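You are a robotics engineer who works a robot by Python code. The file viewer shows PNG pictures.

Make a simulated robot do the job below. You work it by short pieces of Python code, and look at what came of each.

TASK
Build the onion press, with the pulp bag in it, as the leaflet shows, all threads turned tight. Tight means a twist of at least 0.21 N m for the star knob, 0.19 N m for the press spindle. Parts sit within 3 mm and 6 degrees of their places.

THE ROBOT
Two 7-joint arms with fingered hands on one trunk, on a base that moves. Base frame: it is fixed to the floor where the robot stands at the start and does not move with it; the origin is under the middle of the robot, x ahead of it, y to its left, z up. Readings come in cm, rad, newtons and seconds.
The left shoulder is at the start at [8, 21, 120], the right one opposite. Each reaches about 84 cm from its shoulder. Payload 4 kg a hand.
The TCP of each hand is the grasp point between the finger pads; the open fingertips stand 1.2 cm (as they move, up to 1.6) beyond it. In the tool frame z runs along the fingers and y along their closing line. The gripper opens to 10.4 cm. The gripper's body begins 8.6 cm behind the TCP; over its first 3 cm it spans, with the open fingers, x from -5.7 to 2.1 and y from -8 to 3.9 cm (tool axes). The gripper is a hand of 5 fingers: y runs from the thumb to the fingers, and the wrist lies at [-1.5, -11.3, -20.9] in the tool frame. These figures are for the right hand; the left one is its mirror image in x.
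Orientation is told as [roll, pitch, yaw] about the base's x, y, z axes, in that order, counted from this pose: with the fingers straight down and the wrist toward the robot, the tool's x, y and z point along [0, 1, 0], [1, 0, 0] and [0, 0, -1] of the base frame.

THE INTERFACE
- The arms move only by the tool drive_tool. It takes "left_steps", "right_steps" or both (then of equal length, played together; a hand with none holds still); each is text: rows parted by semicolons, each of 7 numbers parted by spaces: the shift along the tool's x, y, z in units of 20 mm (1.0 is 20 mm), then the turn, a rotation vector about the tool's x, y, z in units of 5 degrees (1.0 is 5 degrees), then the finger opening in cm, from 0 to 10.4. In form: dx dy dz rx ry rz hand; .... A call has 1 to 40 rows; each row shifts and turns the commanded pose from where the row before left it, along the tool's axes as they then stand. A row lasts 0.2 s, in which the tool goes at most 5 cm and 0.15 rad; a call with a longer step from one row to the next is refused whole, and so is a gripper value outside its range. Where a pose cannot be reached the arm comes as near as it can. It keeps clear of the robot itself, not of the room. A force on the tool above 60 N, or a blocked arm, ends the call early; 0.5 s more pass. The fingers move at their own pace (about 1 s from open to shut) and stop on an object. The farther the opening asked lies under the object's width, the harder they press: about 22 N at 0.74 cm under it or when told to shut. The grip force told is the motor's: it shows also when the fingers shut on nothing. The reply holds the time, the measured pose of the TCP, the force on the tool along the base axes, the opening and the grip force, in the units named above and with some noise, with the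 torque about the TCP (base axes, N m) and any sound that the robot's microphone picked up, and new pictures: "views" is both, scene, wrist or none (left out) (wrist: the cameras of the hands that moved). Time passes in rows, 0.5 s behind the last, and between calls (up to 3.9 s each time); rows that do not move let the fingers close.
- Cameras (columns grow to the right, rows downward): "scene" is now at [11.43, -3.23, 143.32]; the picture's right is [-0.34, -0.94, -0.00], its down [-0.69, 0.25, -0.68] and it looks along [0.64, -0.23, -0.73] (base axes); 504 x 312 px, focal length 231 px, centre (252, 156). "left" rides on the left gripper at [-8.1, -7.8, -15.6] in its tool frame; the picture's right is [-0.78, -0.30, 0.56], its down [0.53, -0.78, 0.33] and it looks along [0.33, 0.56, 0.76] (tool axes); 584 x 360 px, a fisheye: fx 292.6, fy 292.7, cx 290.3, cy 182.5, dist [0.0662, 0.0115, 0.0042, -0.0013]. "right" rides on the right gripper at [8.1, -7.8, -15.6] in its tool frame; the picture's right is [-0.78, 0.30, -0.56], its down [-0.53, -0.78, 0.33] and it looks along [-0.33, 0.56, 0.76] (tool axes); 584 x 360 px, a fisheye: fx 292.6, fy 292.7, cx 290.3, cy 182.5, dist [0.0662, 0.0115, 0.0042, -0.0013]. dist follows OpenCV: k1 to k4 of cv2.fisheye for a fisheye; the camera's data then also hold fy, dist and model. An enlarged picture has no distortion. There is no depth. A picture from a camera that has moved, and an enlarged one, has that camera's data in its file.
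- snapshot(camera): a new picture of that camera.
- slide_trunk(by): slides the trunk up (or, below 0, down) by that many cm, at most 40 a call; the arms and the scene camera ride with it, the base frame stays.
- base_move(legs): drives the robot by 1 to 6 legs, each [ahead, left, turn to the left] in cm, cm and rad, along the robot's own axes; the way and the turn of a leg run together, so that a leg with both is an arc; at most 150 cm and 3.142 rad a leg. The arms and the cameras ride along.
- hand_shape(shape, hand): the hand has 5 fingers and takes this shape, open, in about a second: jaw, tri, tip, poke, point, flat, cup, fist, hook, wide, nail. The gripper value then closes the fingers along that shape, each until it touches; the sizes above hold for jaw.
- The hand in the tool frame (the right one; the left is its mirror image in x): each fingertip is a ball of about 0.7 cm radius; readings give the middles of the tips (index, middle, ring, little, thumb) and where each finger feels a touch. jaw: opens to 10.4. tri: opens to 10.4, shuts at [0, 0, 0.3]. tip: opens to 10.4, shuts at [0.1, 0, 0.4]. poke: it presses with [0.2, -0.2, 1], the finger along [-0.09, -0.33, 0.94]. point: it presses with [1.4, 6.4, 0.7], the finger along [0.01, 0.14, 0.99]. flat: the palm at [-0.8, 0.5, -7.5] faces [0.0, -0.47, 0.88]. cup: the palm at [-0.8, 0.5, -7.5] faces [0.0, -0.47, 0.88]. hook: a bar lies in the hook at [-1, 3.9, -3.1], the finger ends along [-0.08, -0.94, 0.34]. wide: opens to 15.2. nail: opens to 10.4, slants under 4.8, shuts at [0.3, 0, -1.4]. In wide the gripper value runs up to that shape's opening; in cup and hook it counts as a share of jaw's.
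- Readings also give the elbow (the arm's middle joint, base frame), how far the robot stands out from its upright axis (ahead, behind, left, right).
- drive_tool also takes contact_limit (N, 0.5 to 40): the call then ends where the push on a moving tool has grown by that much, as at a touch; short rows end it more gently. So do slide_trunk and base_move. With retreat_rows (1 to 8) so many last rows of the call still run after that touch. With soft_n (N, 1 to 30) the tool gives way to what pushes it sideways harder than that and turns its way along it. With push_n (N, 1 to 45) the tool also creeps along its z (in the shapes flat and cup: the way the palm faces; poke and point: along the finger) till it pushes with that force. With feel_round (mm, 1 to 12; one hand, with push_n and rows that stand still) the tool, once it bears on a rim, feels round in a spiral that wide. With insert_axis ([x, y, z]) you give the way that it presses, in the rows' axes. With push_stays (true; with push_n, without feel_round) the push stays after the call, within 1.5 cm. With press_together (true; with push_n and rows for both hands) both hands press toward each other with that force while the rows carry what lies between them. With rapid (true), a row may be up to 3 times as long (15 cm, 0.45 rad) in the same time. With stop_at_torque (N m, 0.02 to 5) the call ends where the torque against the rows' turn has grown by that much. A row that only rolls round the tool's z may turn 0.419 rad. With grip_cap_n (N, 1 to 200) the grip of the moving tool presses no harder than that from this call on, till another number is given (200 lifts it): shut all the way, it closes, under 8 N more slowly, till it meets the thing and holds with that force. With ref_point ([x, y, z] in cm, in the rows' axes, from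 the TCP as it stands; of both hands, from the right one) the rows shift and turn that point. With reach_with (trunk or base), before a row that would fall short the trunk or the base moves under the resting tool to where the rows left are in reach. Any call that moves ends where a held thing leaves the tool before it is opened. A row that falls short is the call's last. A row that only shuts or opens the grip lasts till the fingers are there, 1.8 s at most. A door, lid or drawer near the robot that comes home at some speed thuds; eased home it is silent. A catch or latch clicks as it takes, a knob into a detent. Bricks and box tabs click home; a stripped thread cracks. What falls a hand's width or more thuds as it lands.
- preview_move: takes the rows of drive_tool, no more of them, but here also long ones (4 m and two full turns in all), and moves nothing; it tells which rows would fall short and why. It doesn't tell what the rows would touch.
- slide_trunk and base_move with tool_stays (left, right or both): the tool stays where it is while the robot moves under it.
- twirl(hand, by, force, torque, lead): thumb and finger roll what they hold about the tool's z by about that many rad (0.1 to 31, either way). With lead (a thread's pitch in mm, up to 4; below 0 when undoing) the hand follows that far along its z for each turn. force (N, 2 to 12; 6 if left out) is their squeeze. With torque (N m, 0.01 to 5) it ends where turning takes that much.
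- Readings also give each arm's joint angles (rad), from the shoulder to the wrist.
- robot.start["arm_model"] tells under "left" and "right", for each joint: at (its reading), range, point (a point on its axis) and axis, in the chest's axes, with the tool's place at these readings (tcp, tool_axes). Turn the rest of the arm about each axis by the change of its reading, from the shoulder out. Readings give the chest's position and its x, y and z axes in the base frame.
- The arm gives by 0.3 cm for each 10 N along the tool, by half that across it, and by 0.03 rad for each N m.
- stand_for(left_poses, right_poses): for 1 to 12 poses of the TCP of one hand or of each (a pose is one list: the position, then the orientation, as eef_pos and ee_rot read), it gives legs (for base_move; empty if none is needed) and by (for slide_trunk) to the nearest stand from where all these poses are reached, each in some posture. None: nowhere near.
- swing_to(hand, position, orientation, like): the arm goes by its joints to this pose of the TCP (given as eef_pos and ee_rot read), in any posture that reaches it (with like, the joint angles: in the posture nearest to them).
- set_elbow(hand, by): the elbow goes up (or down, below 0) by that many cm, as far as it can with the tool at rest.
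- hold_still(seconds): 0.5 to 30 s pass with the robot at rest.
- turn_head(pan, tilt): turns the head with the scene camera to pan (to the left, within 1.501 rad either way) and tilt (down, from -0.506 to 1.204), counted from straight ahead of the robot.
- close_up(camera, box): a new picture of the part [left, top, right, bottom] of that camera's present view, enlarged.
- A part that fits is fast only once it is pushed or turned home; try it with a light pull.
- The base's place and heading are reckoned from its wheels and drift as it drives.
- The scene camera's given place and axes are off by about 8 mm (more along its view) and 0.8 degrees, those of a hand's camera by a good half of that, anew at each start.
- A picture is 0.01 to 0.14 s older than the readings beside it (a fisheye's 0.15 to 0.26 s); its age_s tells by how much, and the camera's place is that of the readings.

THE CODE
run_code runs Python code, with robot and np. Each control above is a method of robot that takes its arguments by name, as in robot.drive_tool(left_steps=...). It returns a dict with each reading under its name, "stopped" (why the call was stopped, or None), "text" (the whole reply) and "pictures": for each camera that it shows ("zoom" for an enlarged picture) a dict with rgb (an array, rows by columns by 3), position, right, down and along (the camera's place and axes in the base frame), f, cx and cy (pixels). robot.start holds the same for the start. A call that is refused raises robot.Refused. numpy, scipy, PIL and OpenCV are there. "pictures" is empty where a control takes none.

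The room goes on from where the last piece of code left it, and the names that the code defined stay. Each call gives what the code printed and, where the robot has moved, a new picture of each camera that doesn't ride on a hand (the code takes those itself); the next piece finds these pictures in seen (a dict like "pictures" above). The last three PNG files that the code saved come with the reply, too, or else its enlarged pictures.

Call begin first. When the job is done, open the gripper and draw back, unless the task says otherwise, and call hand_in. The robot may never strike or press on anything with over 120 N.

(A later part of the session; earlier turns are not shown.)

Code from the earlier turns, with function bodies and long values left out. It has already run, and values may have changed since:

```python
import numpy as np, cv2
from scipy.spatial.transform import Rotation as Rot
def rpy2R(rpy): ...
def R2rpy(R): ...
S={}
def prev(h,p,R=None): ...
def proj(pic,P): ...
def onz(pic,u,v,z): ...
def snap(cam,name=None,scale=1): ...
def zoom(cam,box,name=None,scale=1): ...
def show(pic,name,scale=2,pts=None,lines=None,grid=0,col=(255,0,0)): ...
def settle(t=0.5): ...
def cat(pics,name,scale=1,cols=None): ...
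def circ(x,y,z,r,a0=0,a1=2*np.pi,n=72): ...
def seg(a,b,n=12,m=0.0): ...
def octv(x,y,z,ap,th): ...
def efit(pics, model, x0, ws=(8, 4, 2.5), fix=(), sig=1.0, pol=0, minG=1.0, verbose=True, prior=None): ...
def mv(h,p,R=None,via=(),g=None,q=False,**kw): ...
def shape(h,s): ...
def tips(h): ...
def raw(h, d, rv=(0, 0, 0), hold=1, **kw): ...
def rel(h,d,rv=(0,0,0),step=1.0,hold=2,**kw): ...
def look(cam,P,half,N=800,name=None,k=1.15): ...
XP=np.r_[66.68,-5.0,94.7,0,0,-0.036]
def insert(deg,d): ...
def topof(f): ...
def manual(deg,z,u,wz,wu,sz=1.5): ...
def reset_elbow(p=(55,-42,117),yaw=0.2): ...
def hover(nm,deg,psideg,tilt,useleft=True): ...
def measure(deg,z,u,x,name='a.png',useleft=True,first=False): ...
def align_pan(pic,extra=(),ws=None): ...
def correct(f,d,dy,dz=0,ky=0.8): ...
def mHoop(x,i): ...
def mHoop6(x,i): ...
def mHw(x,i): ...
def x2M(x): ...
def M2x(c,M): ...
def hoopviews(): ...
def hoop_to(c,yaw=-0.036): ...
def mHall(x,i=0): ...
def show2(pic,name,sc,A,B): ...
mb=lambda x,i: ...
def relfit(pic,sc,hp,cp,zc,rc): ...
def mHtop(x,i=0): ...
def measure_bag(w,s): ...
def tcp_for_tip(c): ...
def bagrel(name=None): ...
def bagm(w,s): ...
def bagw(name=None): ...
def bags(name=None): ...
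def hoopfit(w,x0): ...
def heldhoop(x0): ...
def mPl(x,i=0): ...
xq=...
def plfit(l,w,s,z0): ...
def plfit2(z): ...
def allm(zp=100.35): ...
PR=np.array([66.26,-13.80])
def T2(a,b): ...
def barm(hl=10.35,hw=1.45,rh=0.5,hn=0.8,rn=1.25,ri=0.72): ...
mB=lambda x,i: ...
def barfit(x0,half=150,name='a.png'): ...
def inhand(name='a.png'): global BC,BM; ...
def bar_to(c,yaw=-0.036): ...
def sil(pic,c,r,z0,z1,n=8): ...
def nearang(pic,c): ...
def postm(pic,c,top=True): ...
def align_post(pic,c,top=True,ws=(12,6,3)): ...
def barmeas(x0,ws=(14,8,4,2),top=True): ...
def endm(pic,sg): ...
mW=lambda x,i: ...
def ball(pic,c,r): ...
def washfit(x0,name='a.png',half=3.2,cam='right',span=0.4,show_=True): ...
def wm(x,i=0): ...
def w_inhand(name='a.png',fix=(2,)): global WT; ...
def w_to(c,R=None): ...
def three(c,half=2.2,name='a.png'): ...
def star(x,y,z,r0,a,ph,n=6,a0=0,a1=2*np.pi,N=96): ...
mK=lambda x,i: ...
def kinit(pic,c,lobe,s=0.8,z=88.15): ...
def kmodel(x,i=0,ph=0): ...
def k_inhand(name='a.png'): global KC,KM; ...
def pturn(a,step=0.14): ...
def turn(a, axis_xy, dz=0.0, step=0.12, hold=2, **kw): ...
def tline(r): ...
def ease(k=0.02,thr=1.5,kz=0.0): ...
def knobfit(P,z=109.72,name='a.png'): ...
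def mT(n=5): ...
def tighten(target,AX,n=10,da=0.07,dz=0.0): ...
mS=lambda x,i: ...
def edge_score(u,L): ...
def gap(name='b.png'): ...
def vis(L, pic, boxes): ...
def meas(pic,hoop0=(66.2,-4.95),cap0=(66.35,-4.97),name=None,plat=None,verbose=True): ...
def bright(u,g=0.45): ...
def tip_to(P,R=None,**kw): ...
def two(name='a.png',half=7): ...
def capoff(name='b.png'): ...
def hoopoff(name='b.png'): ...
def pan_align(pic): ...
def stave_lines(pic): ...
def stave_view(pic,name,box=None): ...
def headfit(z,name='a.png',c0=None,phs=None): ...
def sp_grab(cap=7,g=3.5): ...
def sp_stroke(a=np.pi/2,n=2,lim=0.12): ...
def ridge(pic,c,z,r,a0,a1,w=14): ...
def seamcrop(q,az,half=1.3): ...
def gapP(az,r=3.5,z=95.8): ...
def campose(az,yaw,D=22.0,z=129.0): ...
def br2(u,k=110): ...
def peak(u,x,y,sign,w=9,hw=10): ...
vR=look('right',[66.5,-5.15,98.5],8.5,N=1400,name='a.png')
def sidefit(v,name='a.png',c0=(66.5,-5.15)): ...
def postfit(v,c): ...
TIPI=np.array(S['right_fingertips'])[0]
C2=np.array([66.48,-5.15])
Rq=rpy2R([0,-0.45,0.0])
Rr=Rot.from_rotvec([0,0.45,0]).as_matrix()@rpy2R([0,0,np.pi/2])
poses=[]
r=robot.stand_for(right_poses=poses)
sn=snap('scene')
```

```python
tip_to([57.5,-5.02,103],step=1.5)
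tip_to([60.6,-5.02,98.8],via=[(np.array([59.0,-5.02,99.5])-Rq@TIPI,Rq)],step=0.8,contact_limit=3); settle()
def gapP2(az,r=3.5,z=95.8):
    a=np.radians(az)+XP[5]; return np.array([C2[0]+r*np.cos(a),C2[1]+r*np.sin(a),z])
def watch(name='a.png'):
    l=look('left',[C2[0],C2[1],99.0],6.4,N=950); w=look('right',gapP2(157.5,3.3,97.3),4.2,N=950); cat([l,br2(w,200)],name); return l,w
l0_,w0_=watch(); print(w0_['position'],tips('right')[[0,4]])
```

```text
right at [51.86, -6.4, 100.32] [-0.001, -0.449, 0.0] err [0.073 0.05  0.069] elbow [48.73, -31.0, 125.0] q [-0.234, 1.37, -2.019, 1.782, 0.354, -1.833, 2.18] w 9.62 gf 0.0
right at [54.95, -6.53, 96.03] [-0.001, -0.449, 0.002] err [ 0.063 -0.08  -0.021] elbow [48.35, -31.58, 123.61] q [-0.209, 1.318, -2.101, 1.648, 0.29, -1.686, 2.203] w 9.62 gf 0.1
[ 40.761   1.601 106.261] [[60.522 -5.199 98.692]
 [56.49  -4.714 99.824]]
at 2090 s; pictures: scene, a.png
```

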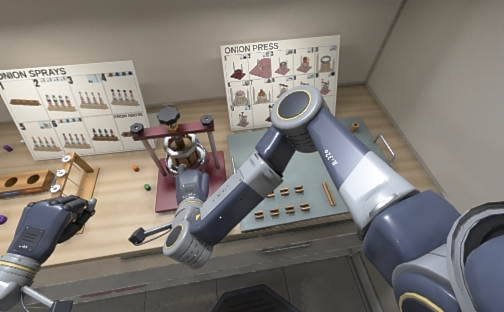

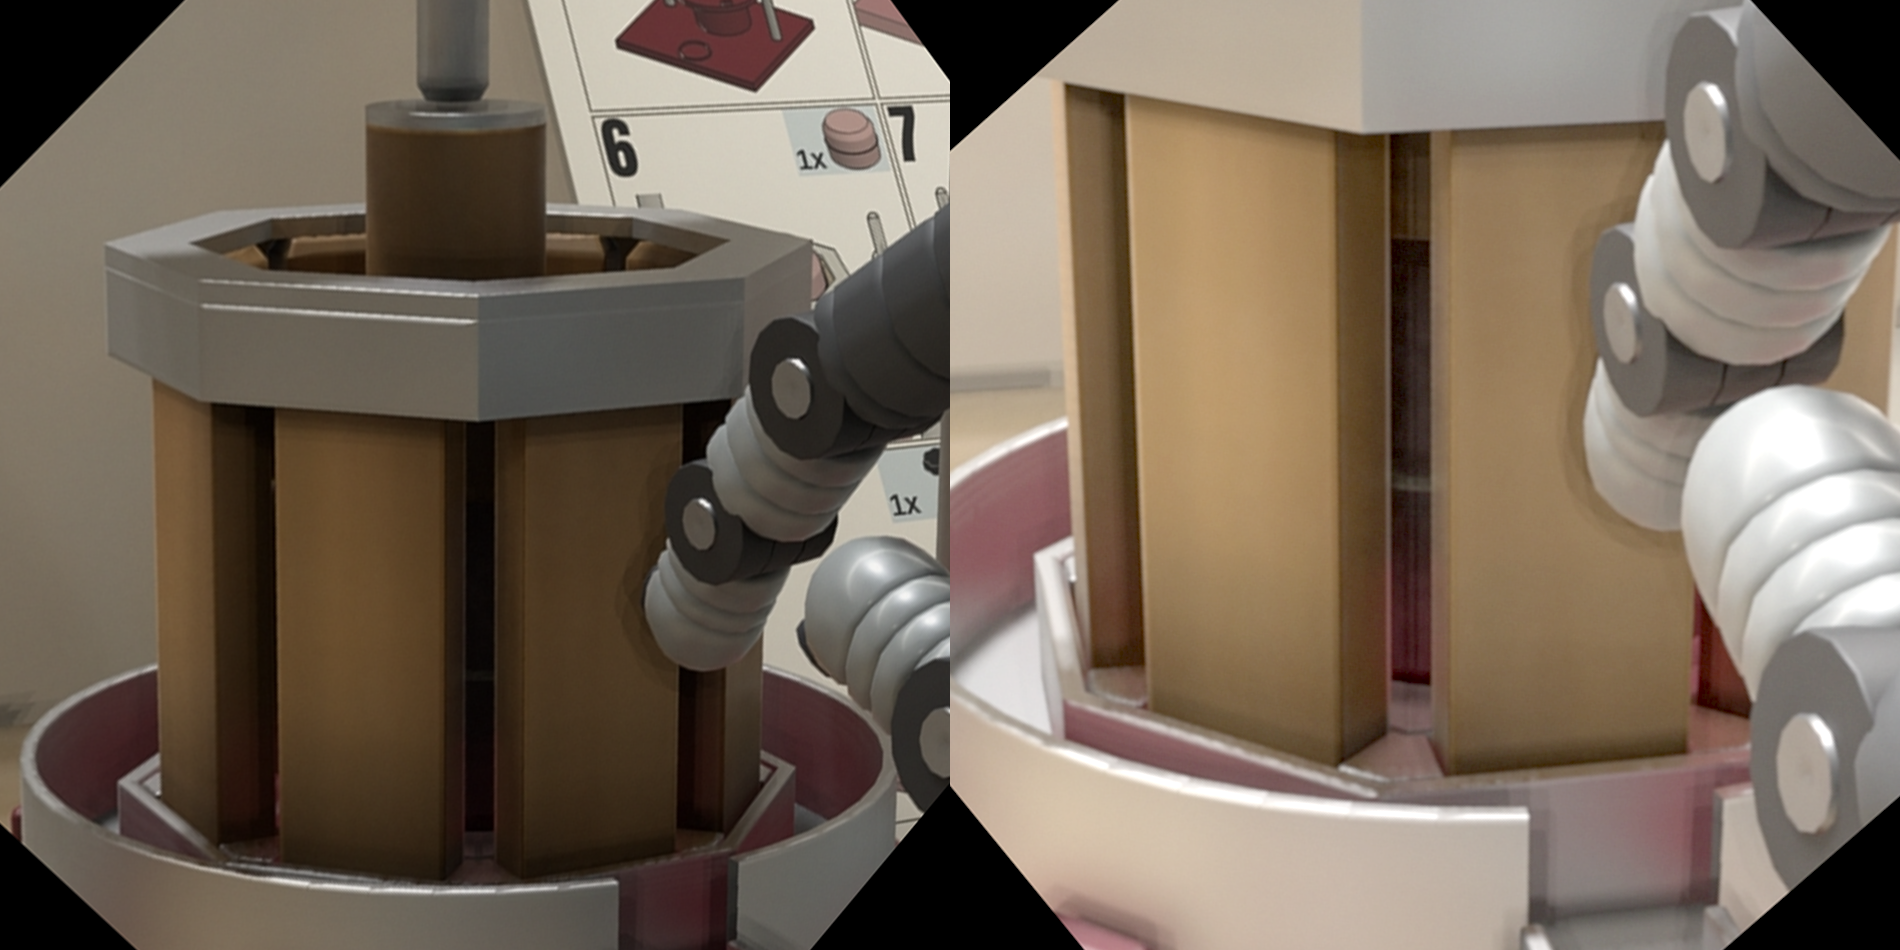

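```python
def edge_x(u,x,y0,y1,w=14):
    g=cv2.GaussianBlur(u['rgb'].astype(np.float32),(0,0),1.2)[y0:y1].mean(0); d=np.linalg.norm(g[2:]-g[:-2],axis=1); s=d[x-w-1:x+w]; k=int(np.argmax(s))
    if 0<k<len(s)-1: k=k+0.5*(s[k-1]-s[k+1])/(s[k-1]-2*s[k]+s[k+1])
    return x-w+k+0.5
def edge_y(u,y,x0,x1,w=10,ridge=0):
    g=cv2.GaussianBlur(u['rgb'].astype(np.float32),(0,0),1.2)[:,x0:x1].mean(1)
    d=np.linalg.norm(g[2:]-g[:-2],axis=1) if ridge==0 else ridge*(2*g[4:-4,1]-g[:-8,1]-g[8:,1]); off=1 if ridge==0 else 4
    s=d[y-w-off:y+w+1-off]; k=int(np.argmax(s))
    if 0<k<len(s)-1: k=k+0.5*(s[k-1]-s[k+1])/(s[k-1]-2*s[k]+s[k+1])
    return y-w+k+0.5
PX=950/12.8
def state(l=None,q=False):
    l=l or look('left',[C2[0],C2[1],99.0],6.4,N=950)
    tl=edge_x(l,417,20,70); dx=int(round(tl-417)); tip=(tl+edge_x(l,489+dx,20,70,6))/2
    cap=edge_x(l,366+dx,135,190,22); hoop=edge_x(l,107+dx,275,345,30); ringl=edge_x(l,119+dx,790,825,8)
    vy=edge_y(l,857,474+dx,486+dx,10,-1); foot=edge_y(l,int(round(vy-26)),474+dx,486+dx,9)
    o=np.array([cap-tip,hoop-tip,ringl-tip,foot-vy])/PX
    return o
ST0=state(l0_); print(ST0,state()-ST0)
def rel_state(l=None):
    o=state(l)-ST0; print('  moved in x: cap %.2f hoop %.2f pan %.2f | bag foot %.2f'%(-o[0]/0.48,-o[1]/0.48,-o[2]/0.48,-o[3]/0.33)); return -o/np.array([0.48,0.48,0.48,0.33])
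tip_to([61.35,-5.02,98.75],step=0.3,contact_limit=3); settle(); m=rel_state()
for k in range(5):
    raw('right',[0.11,0,0],hold=1,contact_limit=5); settle()
    print(k,tips('right')[0],'F',S['right_mean force'],[l for l in S['text'].split('\n') if 'right_touch' in l]); m=rel_state()
    if m[0]>0.04 or m[1]>0.25 or abs(S['right_mean force'][0])>3: break
l_,w_=watch()
```

```text
[-1.167 -4.653 -4.524 -0.357] [-0.     0.    -0.     0.002]
right at [55.65, -6.51, 96.02] [-0.004, -0.455, -0.005] err [ 0.013 -0.06   0.019] elbow [48.16, -31.63, 123.58] q [-0.208, 1.319, -2.094, 1.627, 0.29, -1.677, 2.19] w 9.62 gf 0.1
  moved in x: cap 0.00 hoop 0.00 pan 0.00 | bag foot 0.00
0 [61.325 -5.046 98.724] F [0.0, -0.39, -0.23] []
  moved in x: cap 0.00 hoop 0.01 pan 0.01 | bag foot 0.01
1 [61.445 -5.156 98.804] F [-0.4, 0.22, 0.06] []
  moved in x: cap 0.00 hoop 0.01 pan 0.01 | bag foot 0.01
2 [61.505 -5.066 98.604] F [0.24, -0.39, 0.11] []
  moved in x: cap 0.00 hoop 0.01 pan 0.01 | bag foot 0.01
3 [61.625 -5.086 98.674] F [-0.03, -0.19, -0.15] []
  moved in x: cap 0.00 hoop 0.00 pan 0.00 | bag foot 0.00
4 [61.675 -5.066 98.804] F [0.23, 0.1, 0.17] []
  moved in x: cap 0.00 hoop 0.00 pan 0.00 | bag foot -0.01
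at 2099 s; pictures: scene, a.png
```

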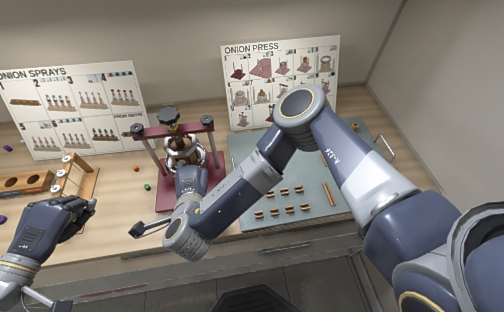

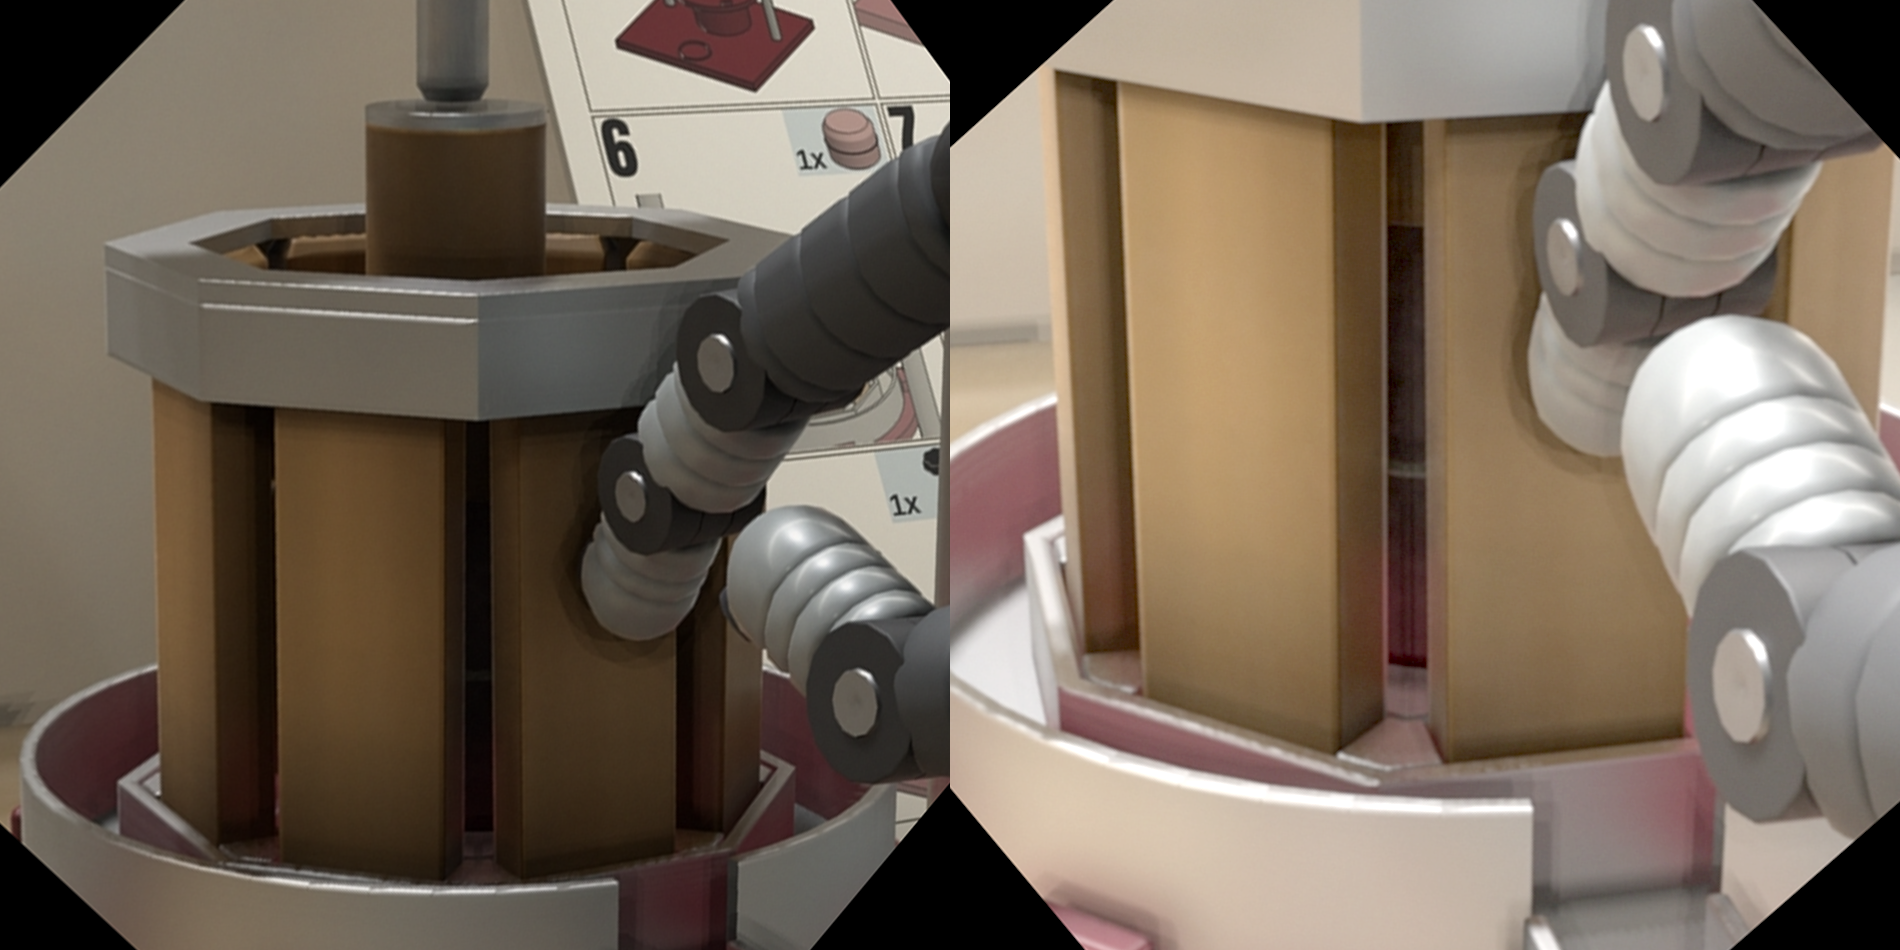

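```python
for k in range(4):
    raw('right',[0.09,0,0],hold=1,contact_limit=5); settle()
    print(k,tips('right')[0],'F',S['right_mean force'],[l for l in S['text'].split('\n') if 'right_touch' in l]); m=rel_state()
    if m[0]>0.09 or m[1]>0.25 or abs(S['right_mean force'][0])>3: break
l_,w_=watch()
```

```text
0 [61.785 -5.096 98.694] F [-1.08, 0.32, -0.37] ['right_touch: [[0.99, 6.76, 0.52], -, -, -, -]']
  moved in x: cap 0.05 hoop 0.06 pan 0.01 | bag foot 0.03
1 [62.012 -5.07  98.731] F [-2.15, 0.05, 0.19] ['right_touch: [[1.01, 6.95, 0.42], -, -, -, -]']
  moved in x: cap 0.16 hoop 0.16 pan 0.00 | bag foot 0.14
at 2101 s; pictures: scene, a.png
```

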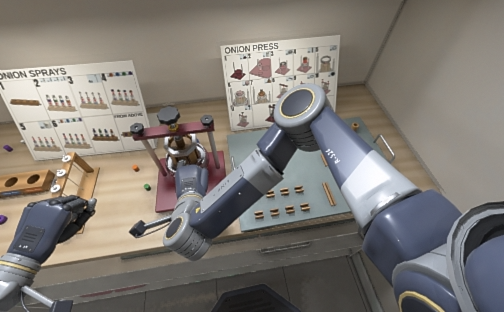

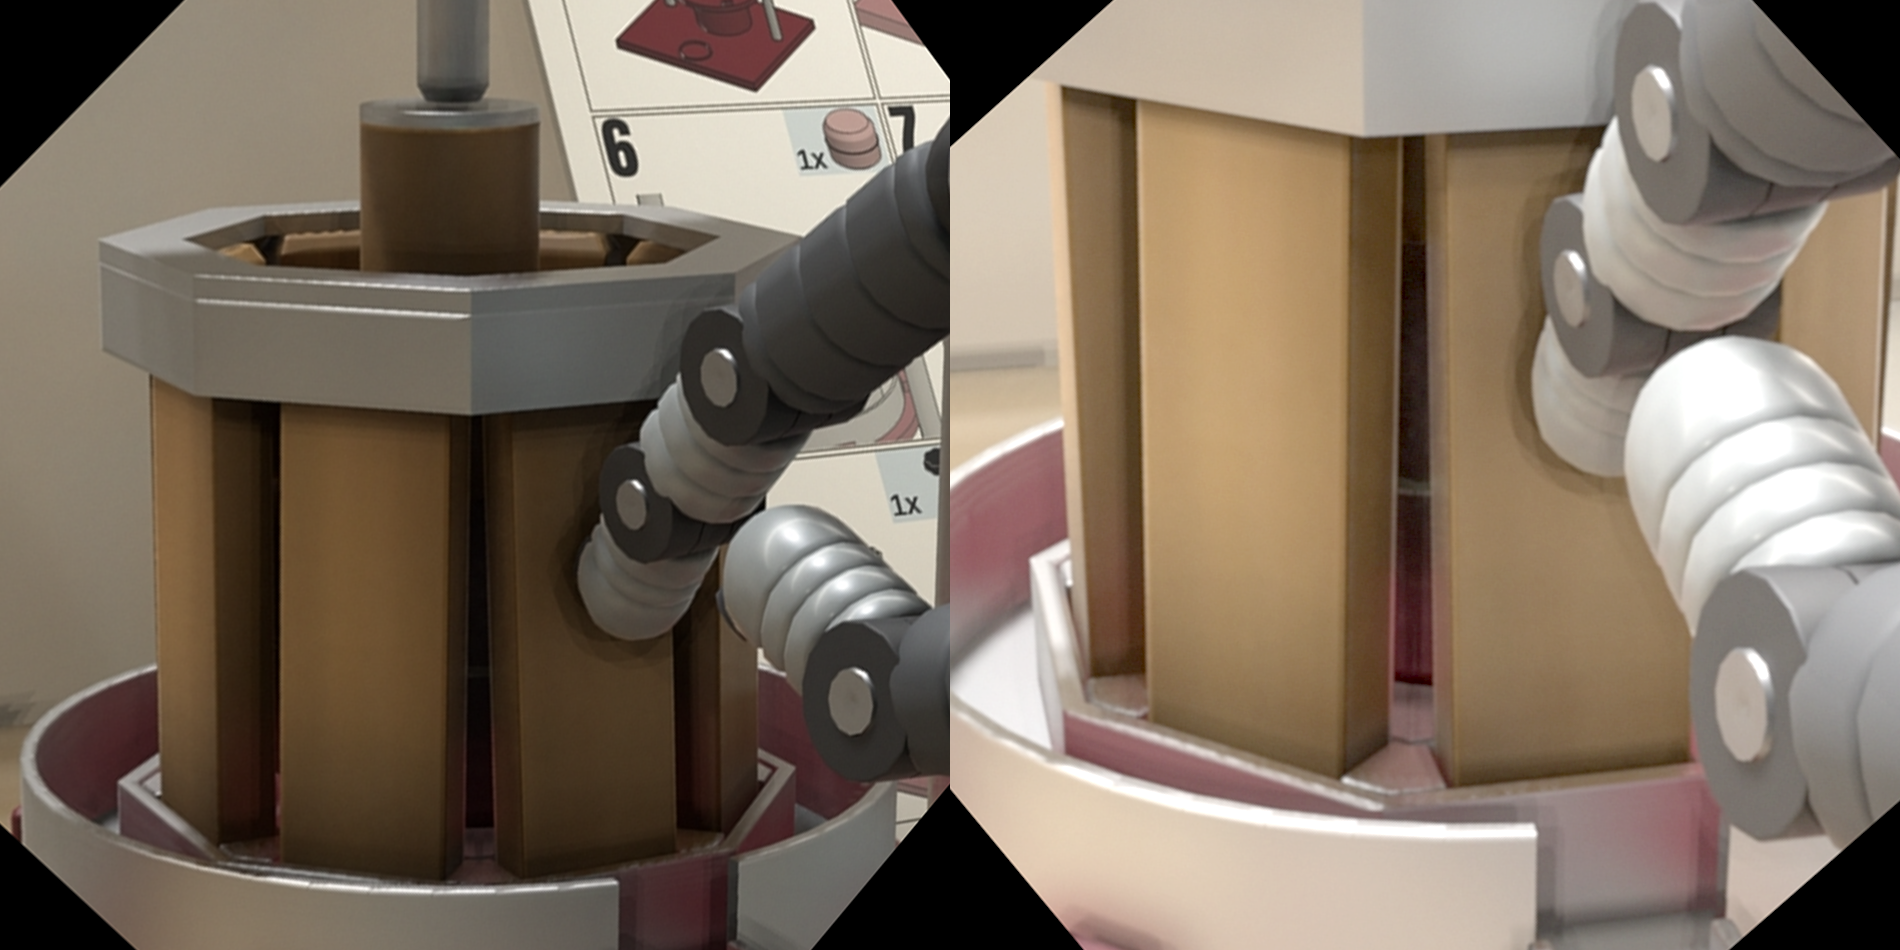

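```python
for k in range(3):
    raw('right',[-0.2,0,0],hold=1); settle(); m=rel_state()
rel('right',[-1.5,0,0],step=0.5); settle(); m=rel_state()
l_,w_=watch()
```

```text
moved in x: cap 0.17 hoop 0.14 pan 0.01 | bag foot 0.14
  moved in x: cap 0.17 hoop 0.14 pan 0.01 | bag foot 0.14
  moved in x: cap 0.17 hoop 0.14 pan 0.01 | bag foot 0.14
  moved in x: cap 0.17 hoop 0.14 pan 0.01 | bag foot 0.15
at 2107 s; pictures: scene, a.png
```

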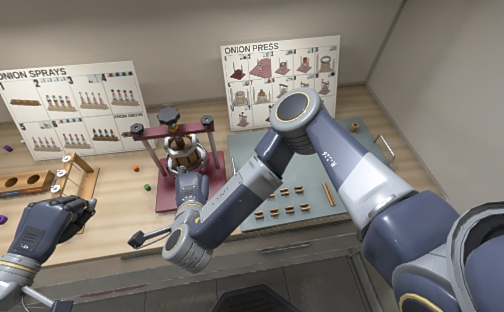

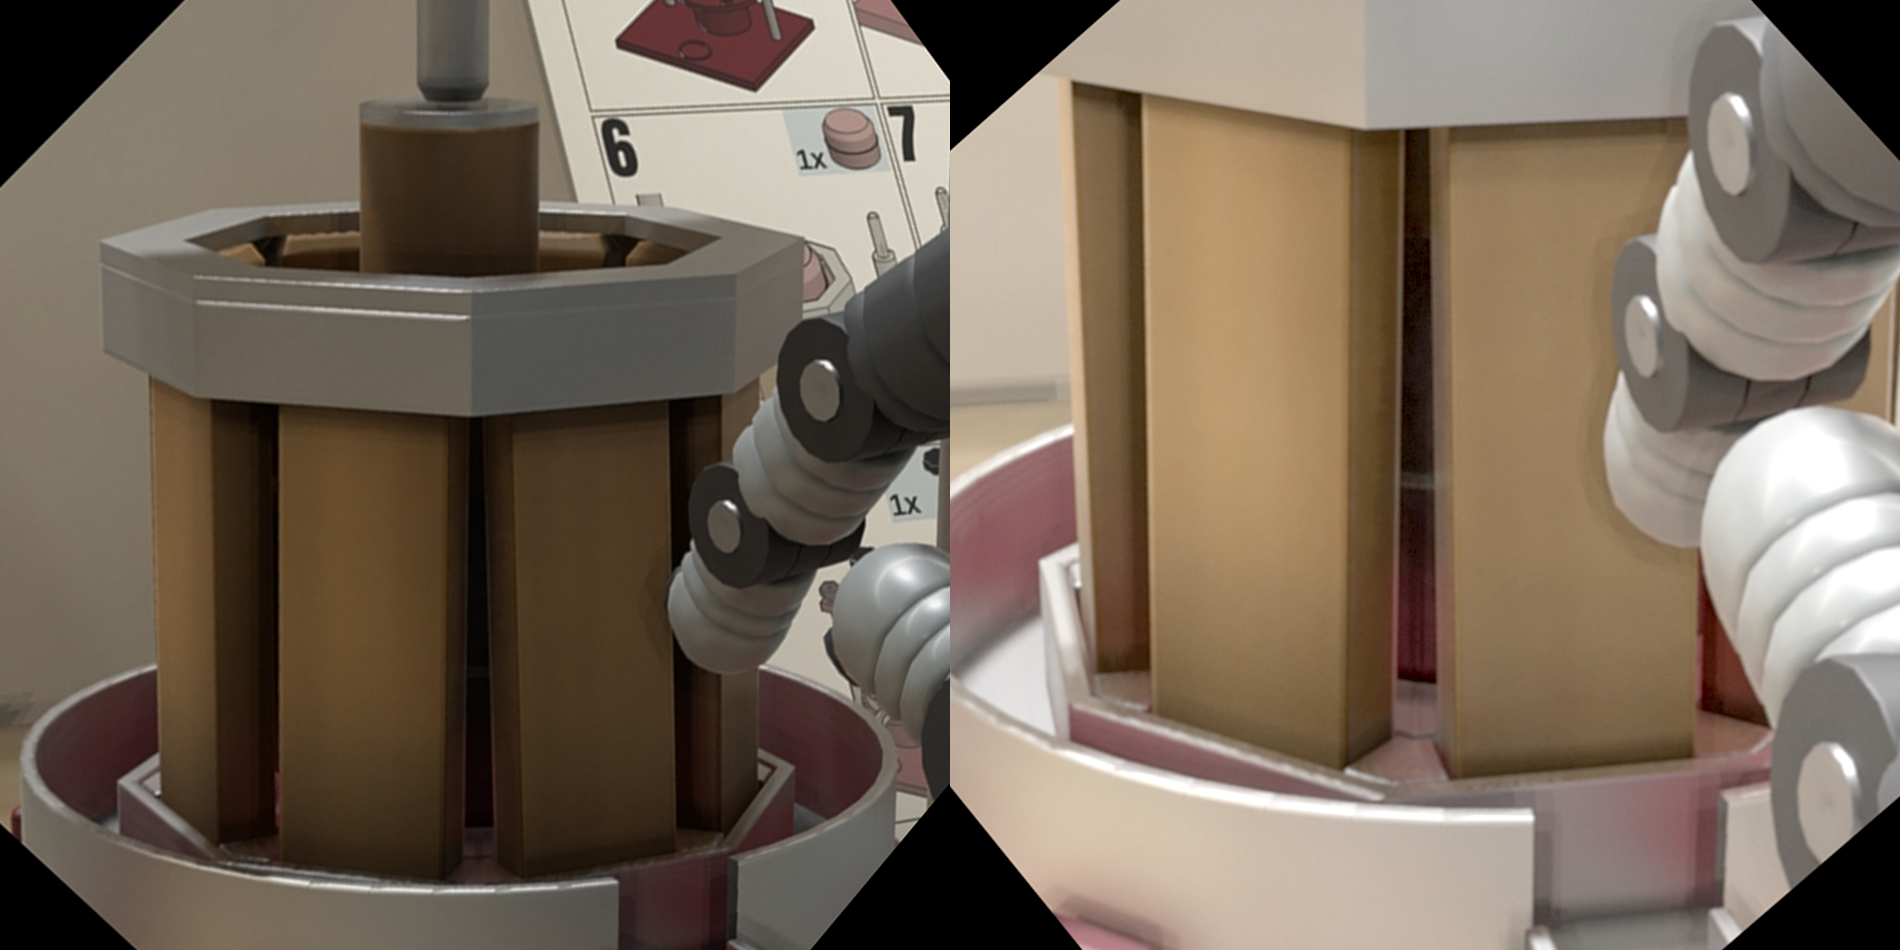

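```python
Rq=rpy2R([0,-0.22,0.0])
tip_to([59.0,-5.1,104.5],step=1.0,contact_limit=3)
tip_to([64.0,-5.08,104.2],step=0.8,contact_limit=3)
tip_to([64.45,-5.08,103.4],step=0.3,contact_limit=3); settle(); m=rel_state()
tip_to([64.45,-5.08,102.25],step=0.3,contact_limit=3); settle(); m=rel_state(); print(tips('right')[[0,4]])
def watch2(name='a.png'):
    l=look('left',[C2[0],C2[1],99.0],6.4,N=950); w=look('right',[C2[0]-1,C2[1],100.5],6,N=950); cat([l,w],name); return l,w
l_,w_=watch2()
```

```text
right at [52.91, -6.52, 103.17] [0.0, -0.216, -0.003] err [0.099 0.01  0.044] elbow [48.96, -34.74, 127.42] q [-0.105, 1.466, -1.824, 1.801, 0.609, -1.691, 1.977] w 9.62 gf 0.1
right at [57.82, -6.54, 102.73] [-0.002, -0.219, -0.002] err [ 0.009 -0.03  -0.096] elbow [49.19, -36.15, 127.7] q [-0.059, 1.484, -1.826, 1.677, 0.606, -1.557, 1.874] w 9.62 gf 0.1
right at [58.26, -6.35, 102.02] [0.003, -0.218, -0.003] err [-0.001  0.16  -0.006] elbow [49.26, -36.22, 127.5] q [-0.056, 1.47, -1.847, 1.658, 0.59, -1.524, 1.885] w 9.62 gf 0.0
  moved in x: cap 0.11 hoop 0.09 pan -0.05 | bag foot 0.14
right at [58.34, -6.54, 100.89] [0.0, -0.227, -0.002] err [ 0.079 -0.03   0.014] elbow [49.06, -36.12, 126.97] q [-0.059, 1.445, -1.868, 1.649, 0.559, -1.518, 1.901] w 9.62 gf 0.2
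  moved in x: cap 0.17 hoop 0.11 pan 0.01 | bag foot 0.15
[[ 64.468  -5.152 102.274]
 [ 60.706  -4.725 104.258]]
at 2122 s; pictures: scene, a.png
```

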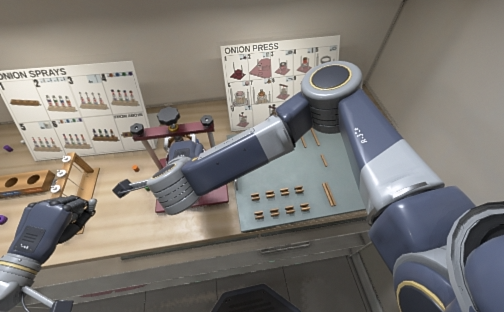

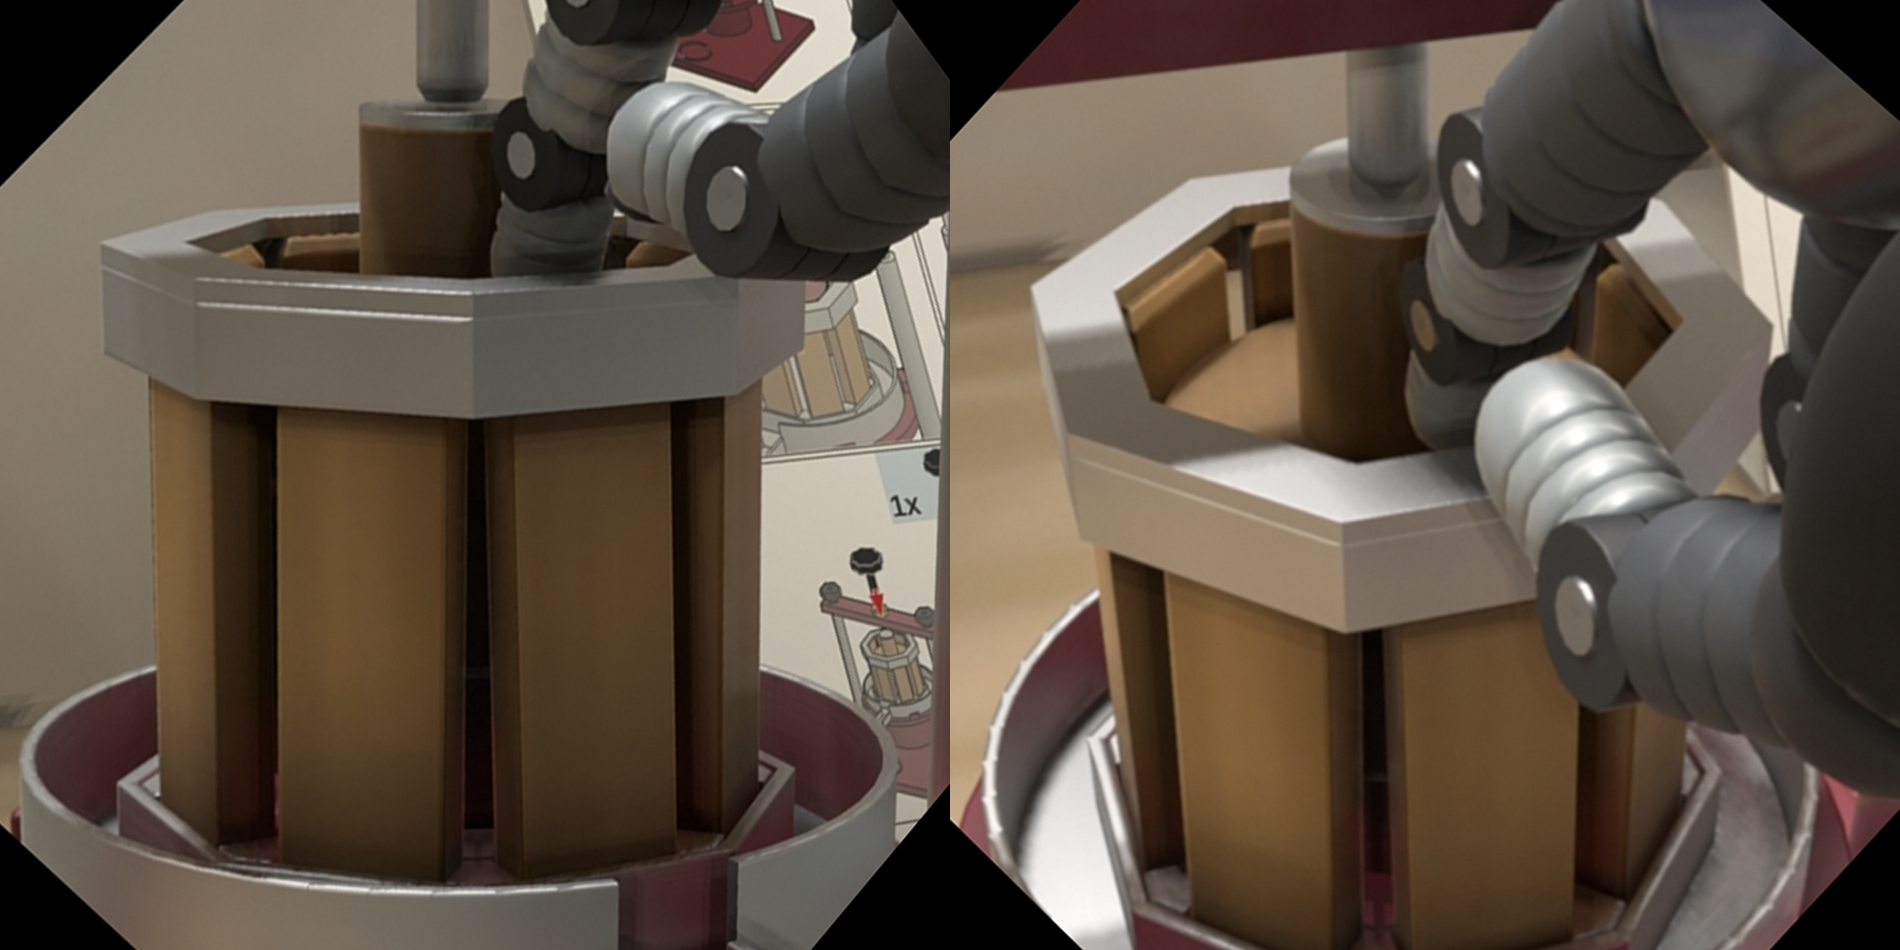

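```python
def lean(l=None):
    l=l or look('left',[C2[0],C2[1],99.0],6.4,N=950); dx=int(round(edge_x(l,417,20,70)-417))
    a=edge_x(l,678+dx,440,480,16); b=edge_x(l,676+dx,790,830,8); return (a-b)/PX/0.48
print('lean now',lean(),'at start',lean(l0_) )
for k in range(6):
    raw('right',[-0.11,0,0],hold=1,contact_limit=4); settle()
    print(k,tips('right')[0],'F',S['right_mean force'],[l for l in S['text'].split('\n') if 'right_touch' in l],'lean %.2f'%lean()); m=rel_state()
    if m[0]<0.05 or m[1]<-0.35 or abs(S['right_mean force'][0])>3: break
l_,w_=watch2()
```

```text
lean now -0.14645867 at start 0.15846011
0 [ 64.221  -5.122 102.242] F [0.03, -0.15, -0.19] [] lean -0.15
  moved in x: cap 0.17 hoop 0.11 pan 0.01 | bag foot 0.15
1 [ 64.071  -5.072 102.282] F [-0.19, -0.22, 0.03] [] lean -0.10
  moved in x: cap 0.17 hoop 0.06 pan 0.01 | bag foot 0.15
2 [ 63.961  -5.122 102.332] F [-0.01, 0.03, 0.16] [] lean 0.02
  moved in x: cap 0.17 hoop 0.01 pan 0.01 | bag foot 0.15
3 [ 63.878  -5.242 102.194] F [-0.09, -0.35, 0.04] [] lean 0.08
  moved in x: cap 0.10 hoop -0.06 pan 0.01 | bag foot 0.15
4 [ 63.721  -5.252 102.312] F [0.06, -0.14, 0.07] [] lean 0.13
  moved in x: cap 0.05 hoop -0.08 pan 0.02 | bag foot 0.16
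5 [ 63.661  -5.215 102.374] F [-0.1, -0.33, 0.17] ['right_touch: [[1.41, 5.55, -0.17], -, -, -, -]'] lean 0.22
  moved in x: cap -0.08 hoop -0.21 pan 0.01 | bag foot 0.15
at 2129 s; pictures: scene, a.png
```

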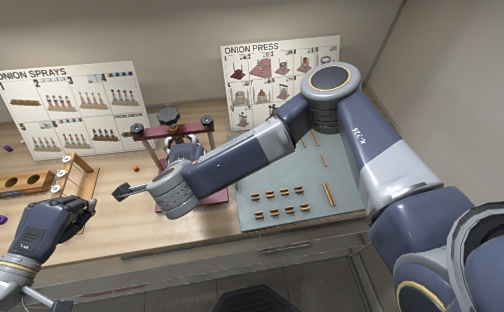

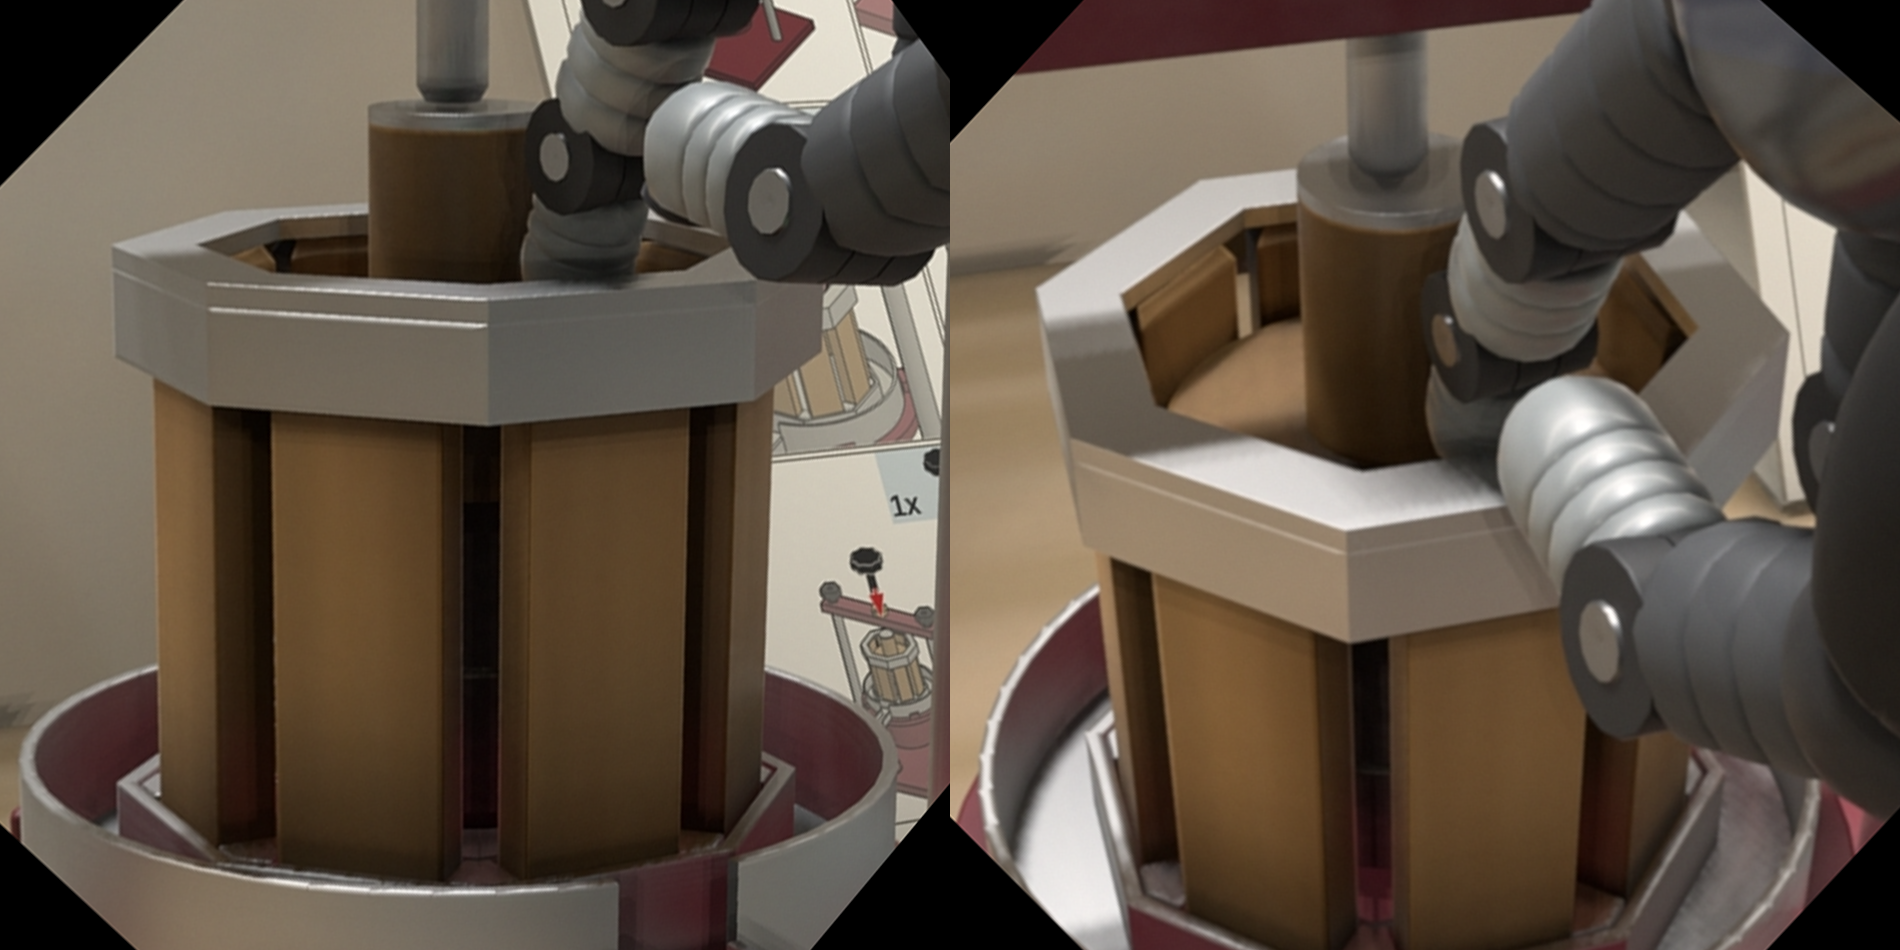

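```python
raw('right',[0.2,0,0],hold=1); settle(); m=rel_state()
raw('right',[0.15,0,0.1],hold=1); settle(); m=rel_state()
tip_to([63.95,-5.15,104.2],step=0.4,contact_limit=3); settle(); m=rel_state(); print('lean %.2f'%lean())
tip_to([60.0,-5.0,104.3],step=1.0,contact_limit=3); settle(); m=rel_state(); print('lean %.2f'%lean())
l_,w_=watch2()
```

```text
moved in x: cap -0.09 hoop -0.22 pan 0.01 | bag foot 0.15
  moved in x: cap -0.09 hoop -0.23 pan 0.01 | bag foot 0.15
right at [57.76, -6.46, 102.74] [-0.002, -0.221, -0.001] err [-0.001  0.12  -0.086] elbow [49.14, -36.36, 128.34] q [-0.059, 1.492, -1.84, 1.681, 0.611, -1.55, 1.888] w 0.0 gf 0.1
  moved in x: cap -0.09 hoop -0.23 pan 0.01 | bag foot 0.14
lean 0.16
right at [53.79, -6.48, 102.94] [-0.002, -0.221, -0.001] err [-0.021 -0.05   0.014] elbow [49.2, -34.79, 127.16] q [-0.098, 1.466, -1.824, 1.777, 0.6, -1.67, 1.957] w 0.0 gf 0.0
  moved in x: cap -0.09 hoop -0.22 pan 0.02 | bag foot 0.15
lean 0.16
at 2138 s; pictures: scene, a.png
```

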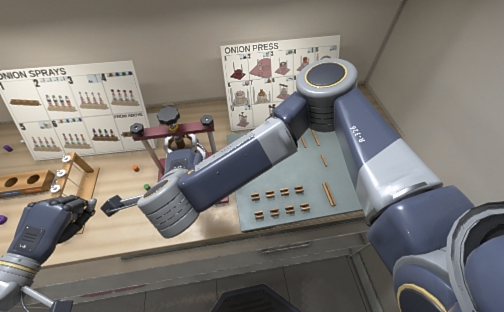

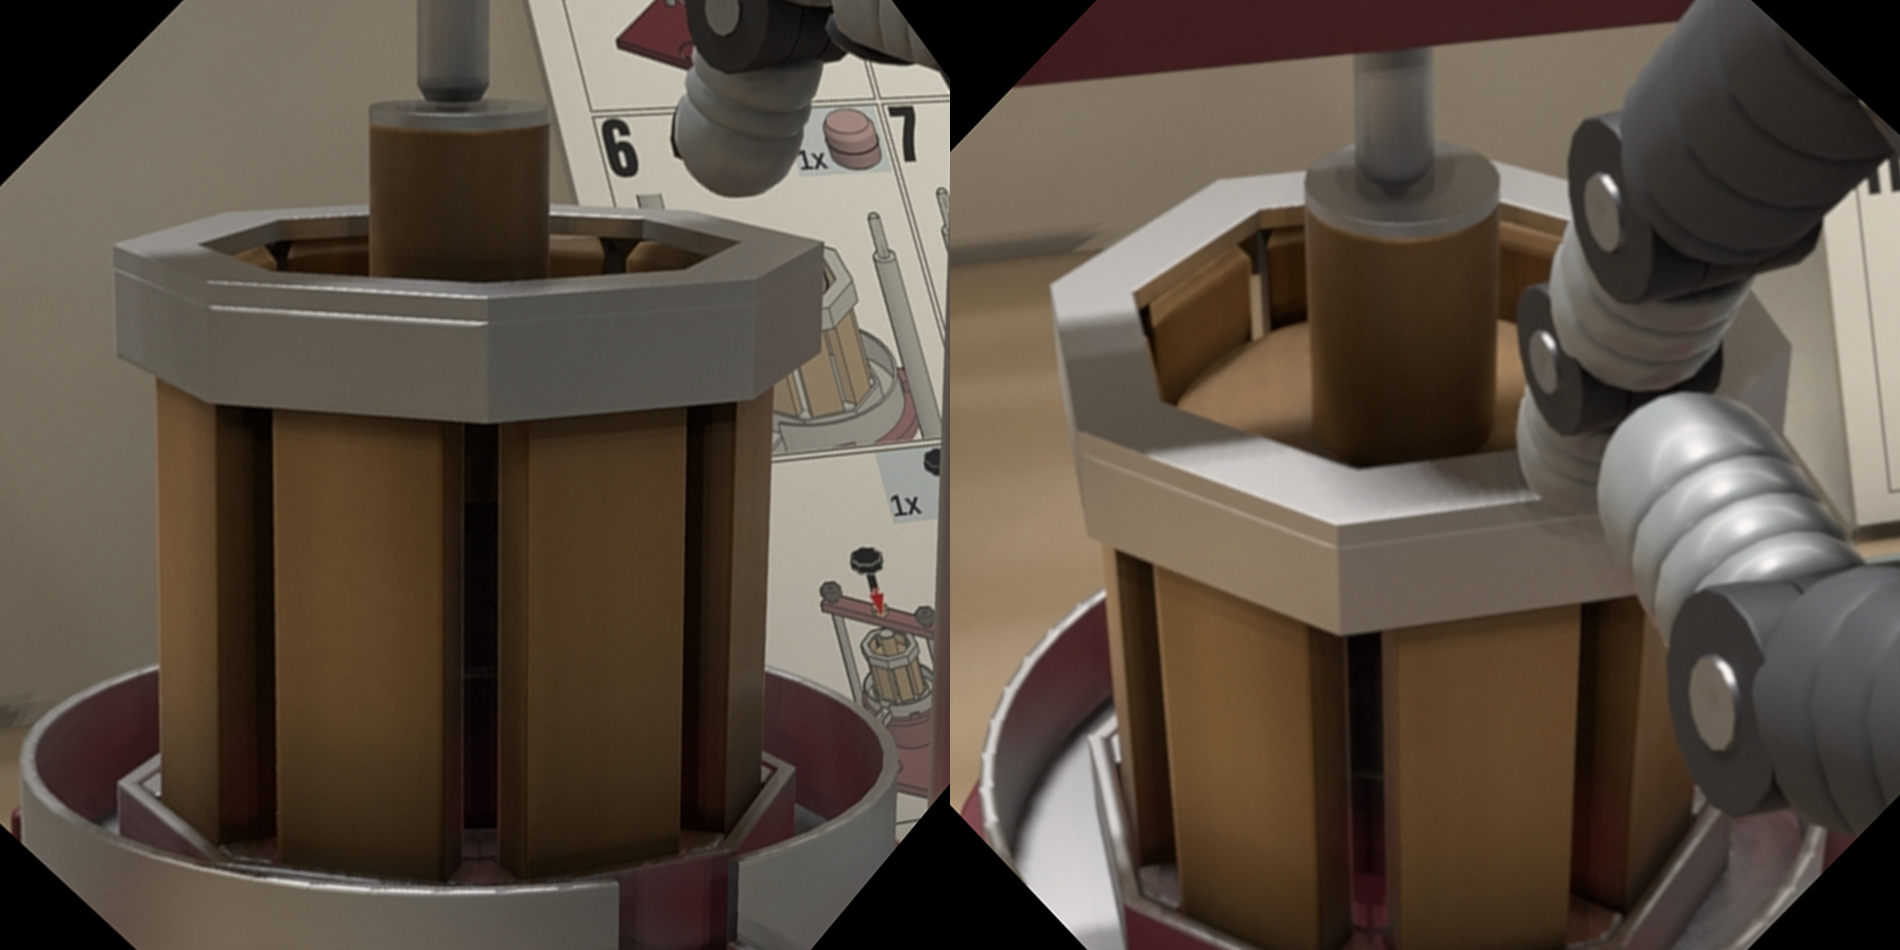

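```python
tip_to([60.2,-5.0,101.7],step=0.6,contact_limit=3)
tip_to([60.8,-5.0,101.7],step=0.3,contact_limit=3); settle(); m=rel_state()
for k in range(9):
    raw('right',[0.08,0,0],hold=1,contact_limit=3); settle()
    print(k,tips('right')[0],'F',S['right_mean force'],'lean %.2f'%lean()); m=rel_state()
    if m[1]>-0.10 or abs(S['right_mean force'][0])>2: break
raw('right',[-0.3,0,0],hold=1); rel('right',[-2.0,0,0],step=0.6); settle(); m=rel_state(); print('lean %.2f'%lean())
l_,w_=watch2()
```

```text
right at [54.05, -6.5, 100.38] [-0.002, -0.221, -0.001] err [ 0.039 -0.07   0.054] elbow [49.25, -35.01, 126.15] q [-0.105, 1.414, -1.885, 1.735, 0.546, -1.625, 1.99] w 0.0 gf 0.1
right at [54.54, -6.44, 100.43] [0.004, -0.213, 0.002] err [-0.071 -0.01   0.104] elbow [49.07, -34.85, 126.23] q [-0.093, 1.415, -1.878, 1.726, 0.548, -1.604, 1.97] w 0.0 gf 0.0
  moved in x: cap -0.09 hoop -0.22 pan 0.02 | bag foot 0.15
0 [ 60.672  -5.038 101.777] F [-0.06, 0.17, 0.29] lean 0.16
  moved in x: cap -0.09 hoop -0.22 pan 0.02 | bag foot 0.14
1 [ 60.812  -5.048 101.767] F [-0.28, 0.1, -0.17] lean 0.16
  moved in x: cap -0.09 hoop -0.23 pan 0.01 | bag foot 0.15
2 [ 60.882  -4.978 101.727] F [0.09, -0.02, -0.06] lean 0.16
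  moved in x: cap -0.09 hoop -0.23 pan 0.01 | bag foot 0.15
3 [ 60.932  -5.088 101.767] F [0.33, 0.18, 0.37] lean 0.16
  moved in x: cap -0.09 hoop -0.23 pan 0.01 | bag foot 0.15
4 [ 61.132  -5.028 101.637] F [-0.05, -0.05, 0.21] lean 0.16
  moved in x: cap -0.09 hoop -0.23 pan 0.01 | bag foot 0.15
5 [ 61.132  -5.028 101.637] F [-0.22, 0.18, 0.01] lean 0.16
  moved in x: cap -0.09 hoop -0.23 pan 0.01 | bag foot 0.15
6 [ 61.142  -4.928 101.757] F [0.12, 0.19, -0.06] lean 0.16
  moved in x: cap -0.09 hoop -0.23 pan 0.01 | bag foot 0.15
7 [ 61.269  -5.188 101.779] F [-0.08, -0.13, -0.17] lean 0.18
  moved in x: cap -0.09 hoop -0.11 pan 0.02 | bag foot 0.15
8 [ 61.362  -4.998 101.847] F [0.25, 0.23, -0.29] lean 0.14
  moved in x: cap -0.09 hoop 0.00 pan 0.01 | bag foot 0.15
  moved in x: cap -0.09 hoop -0.05 pan 0.01 | bag foot 0.15
lean 0.17
at 2155 s; pictures: scene, a.png
```

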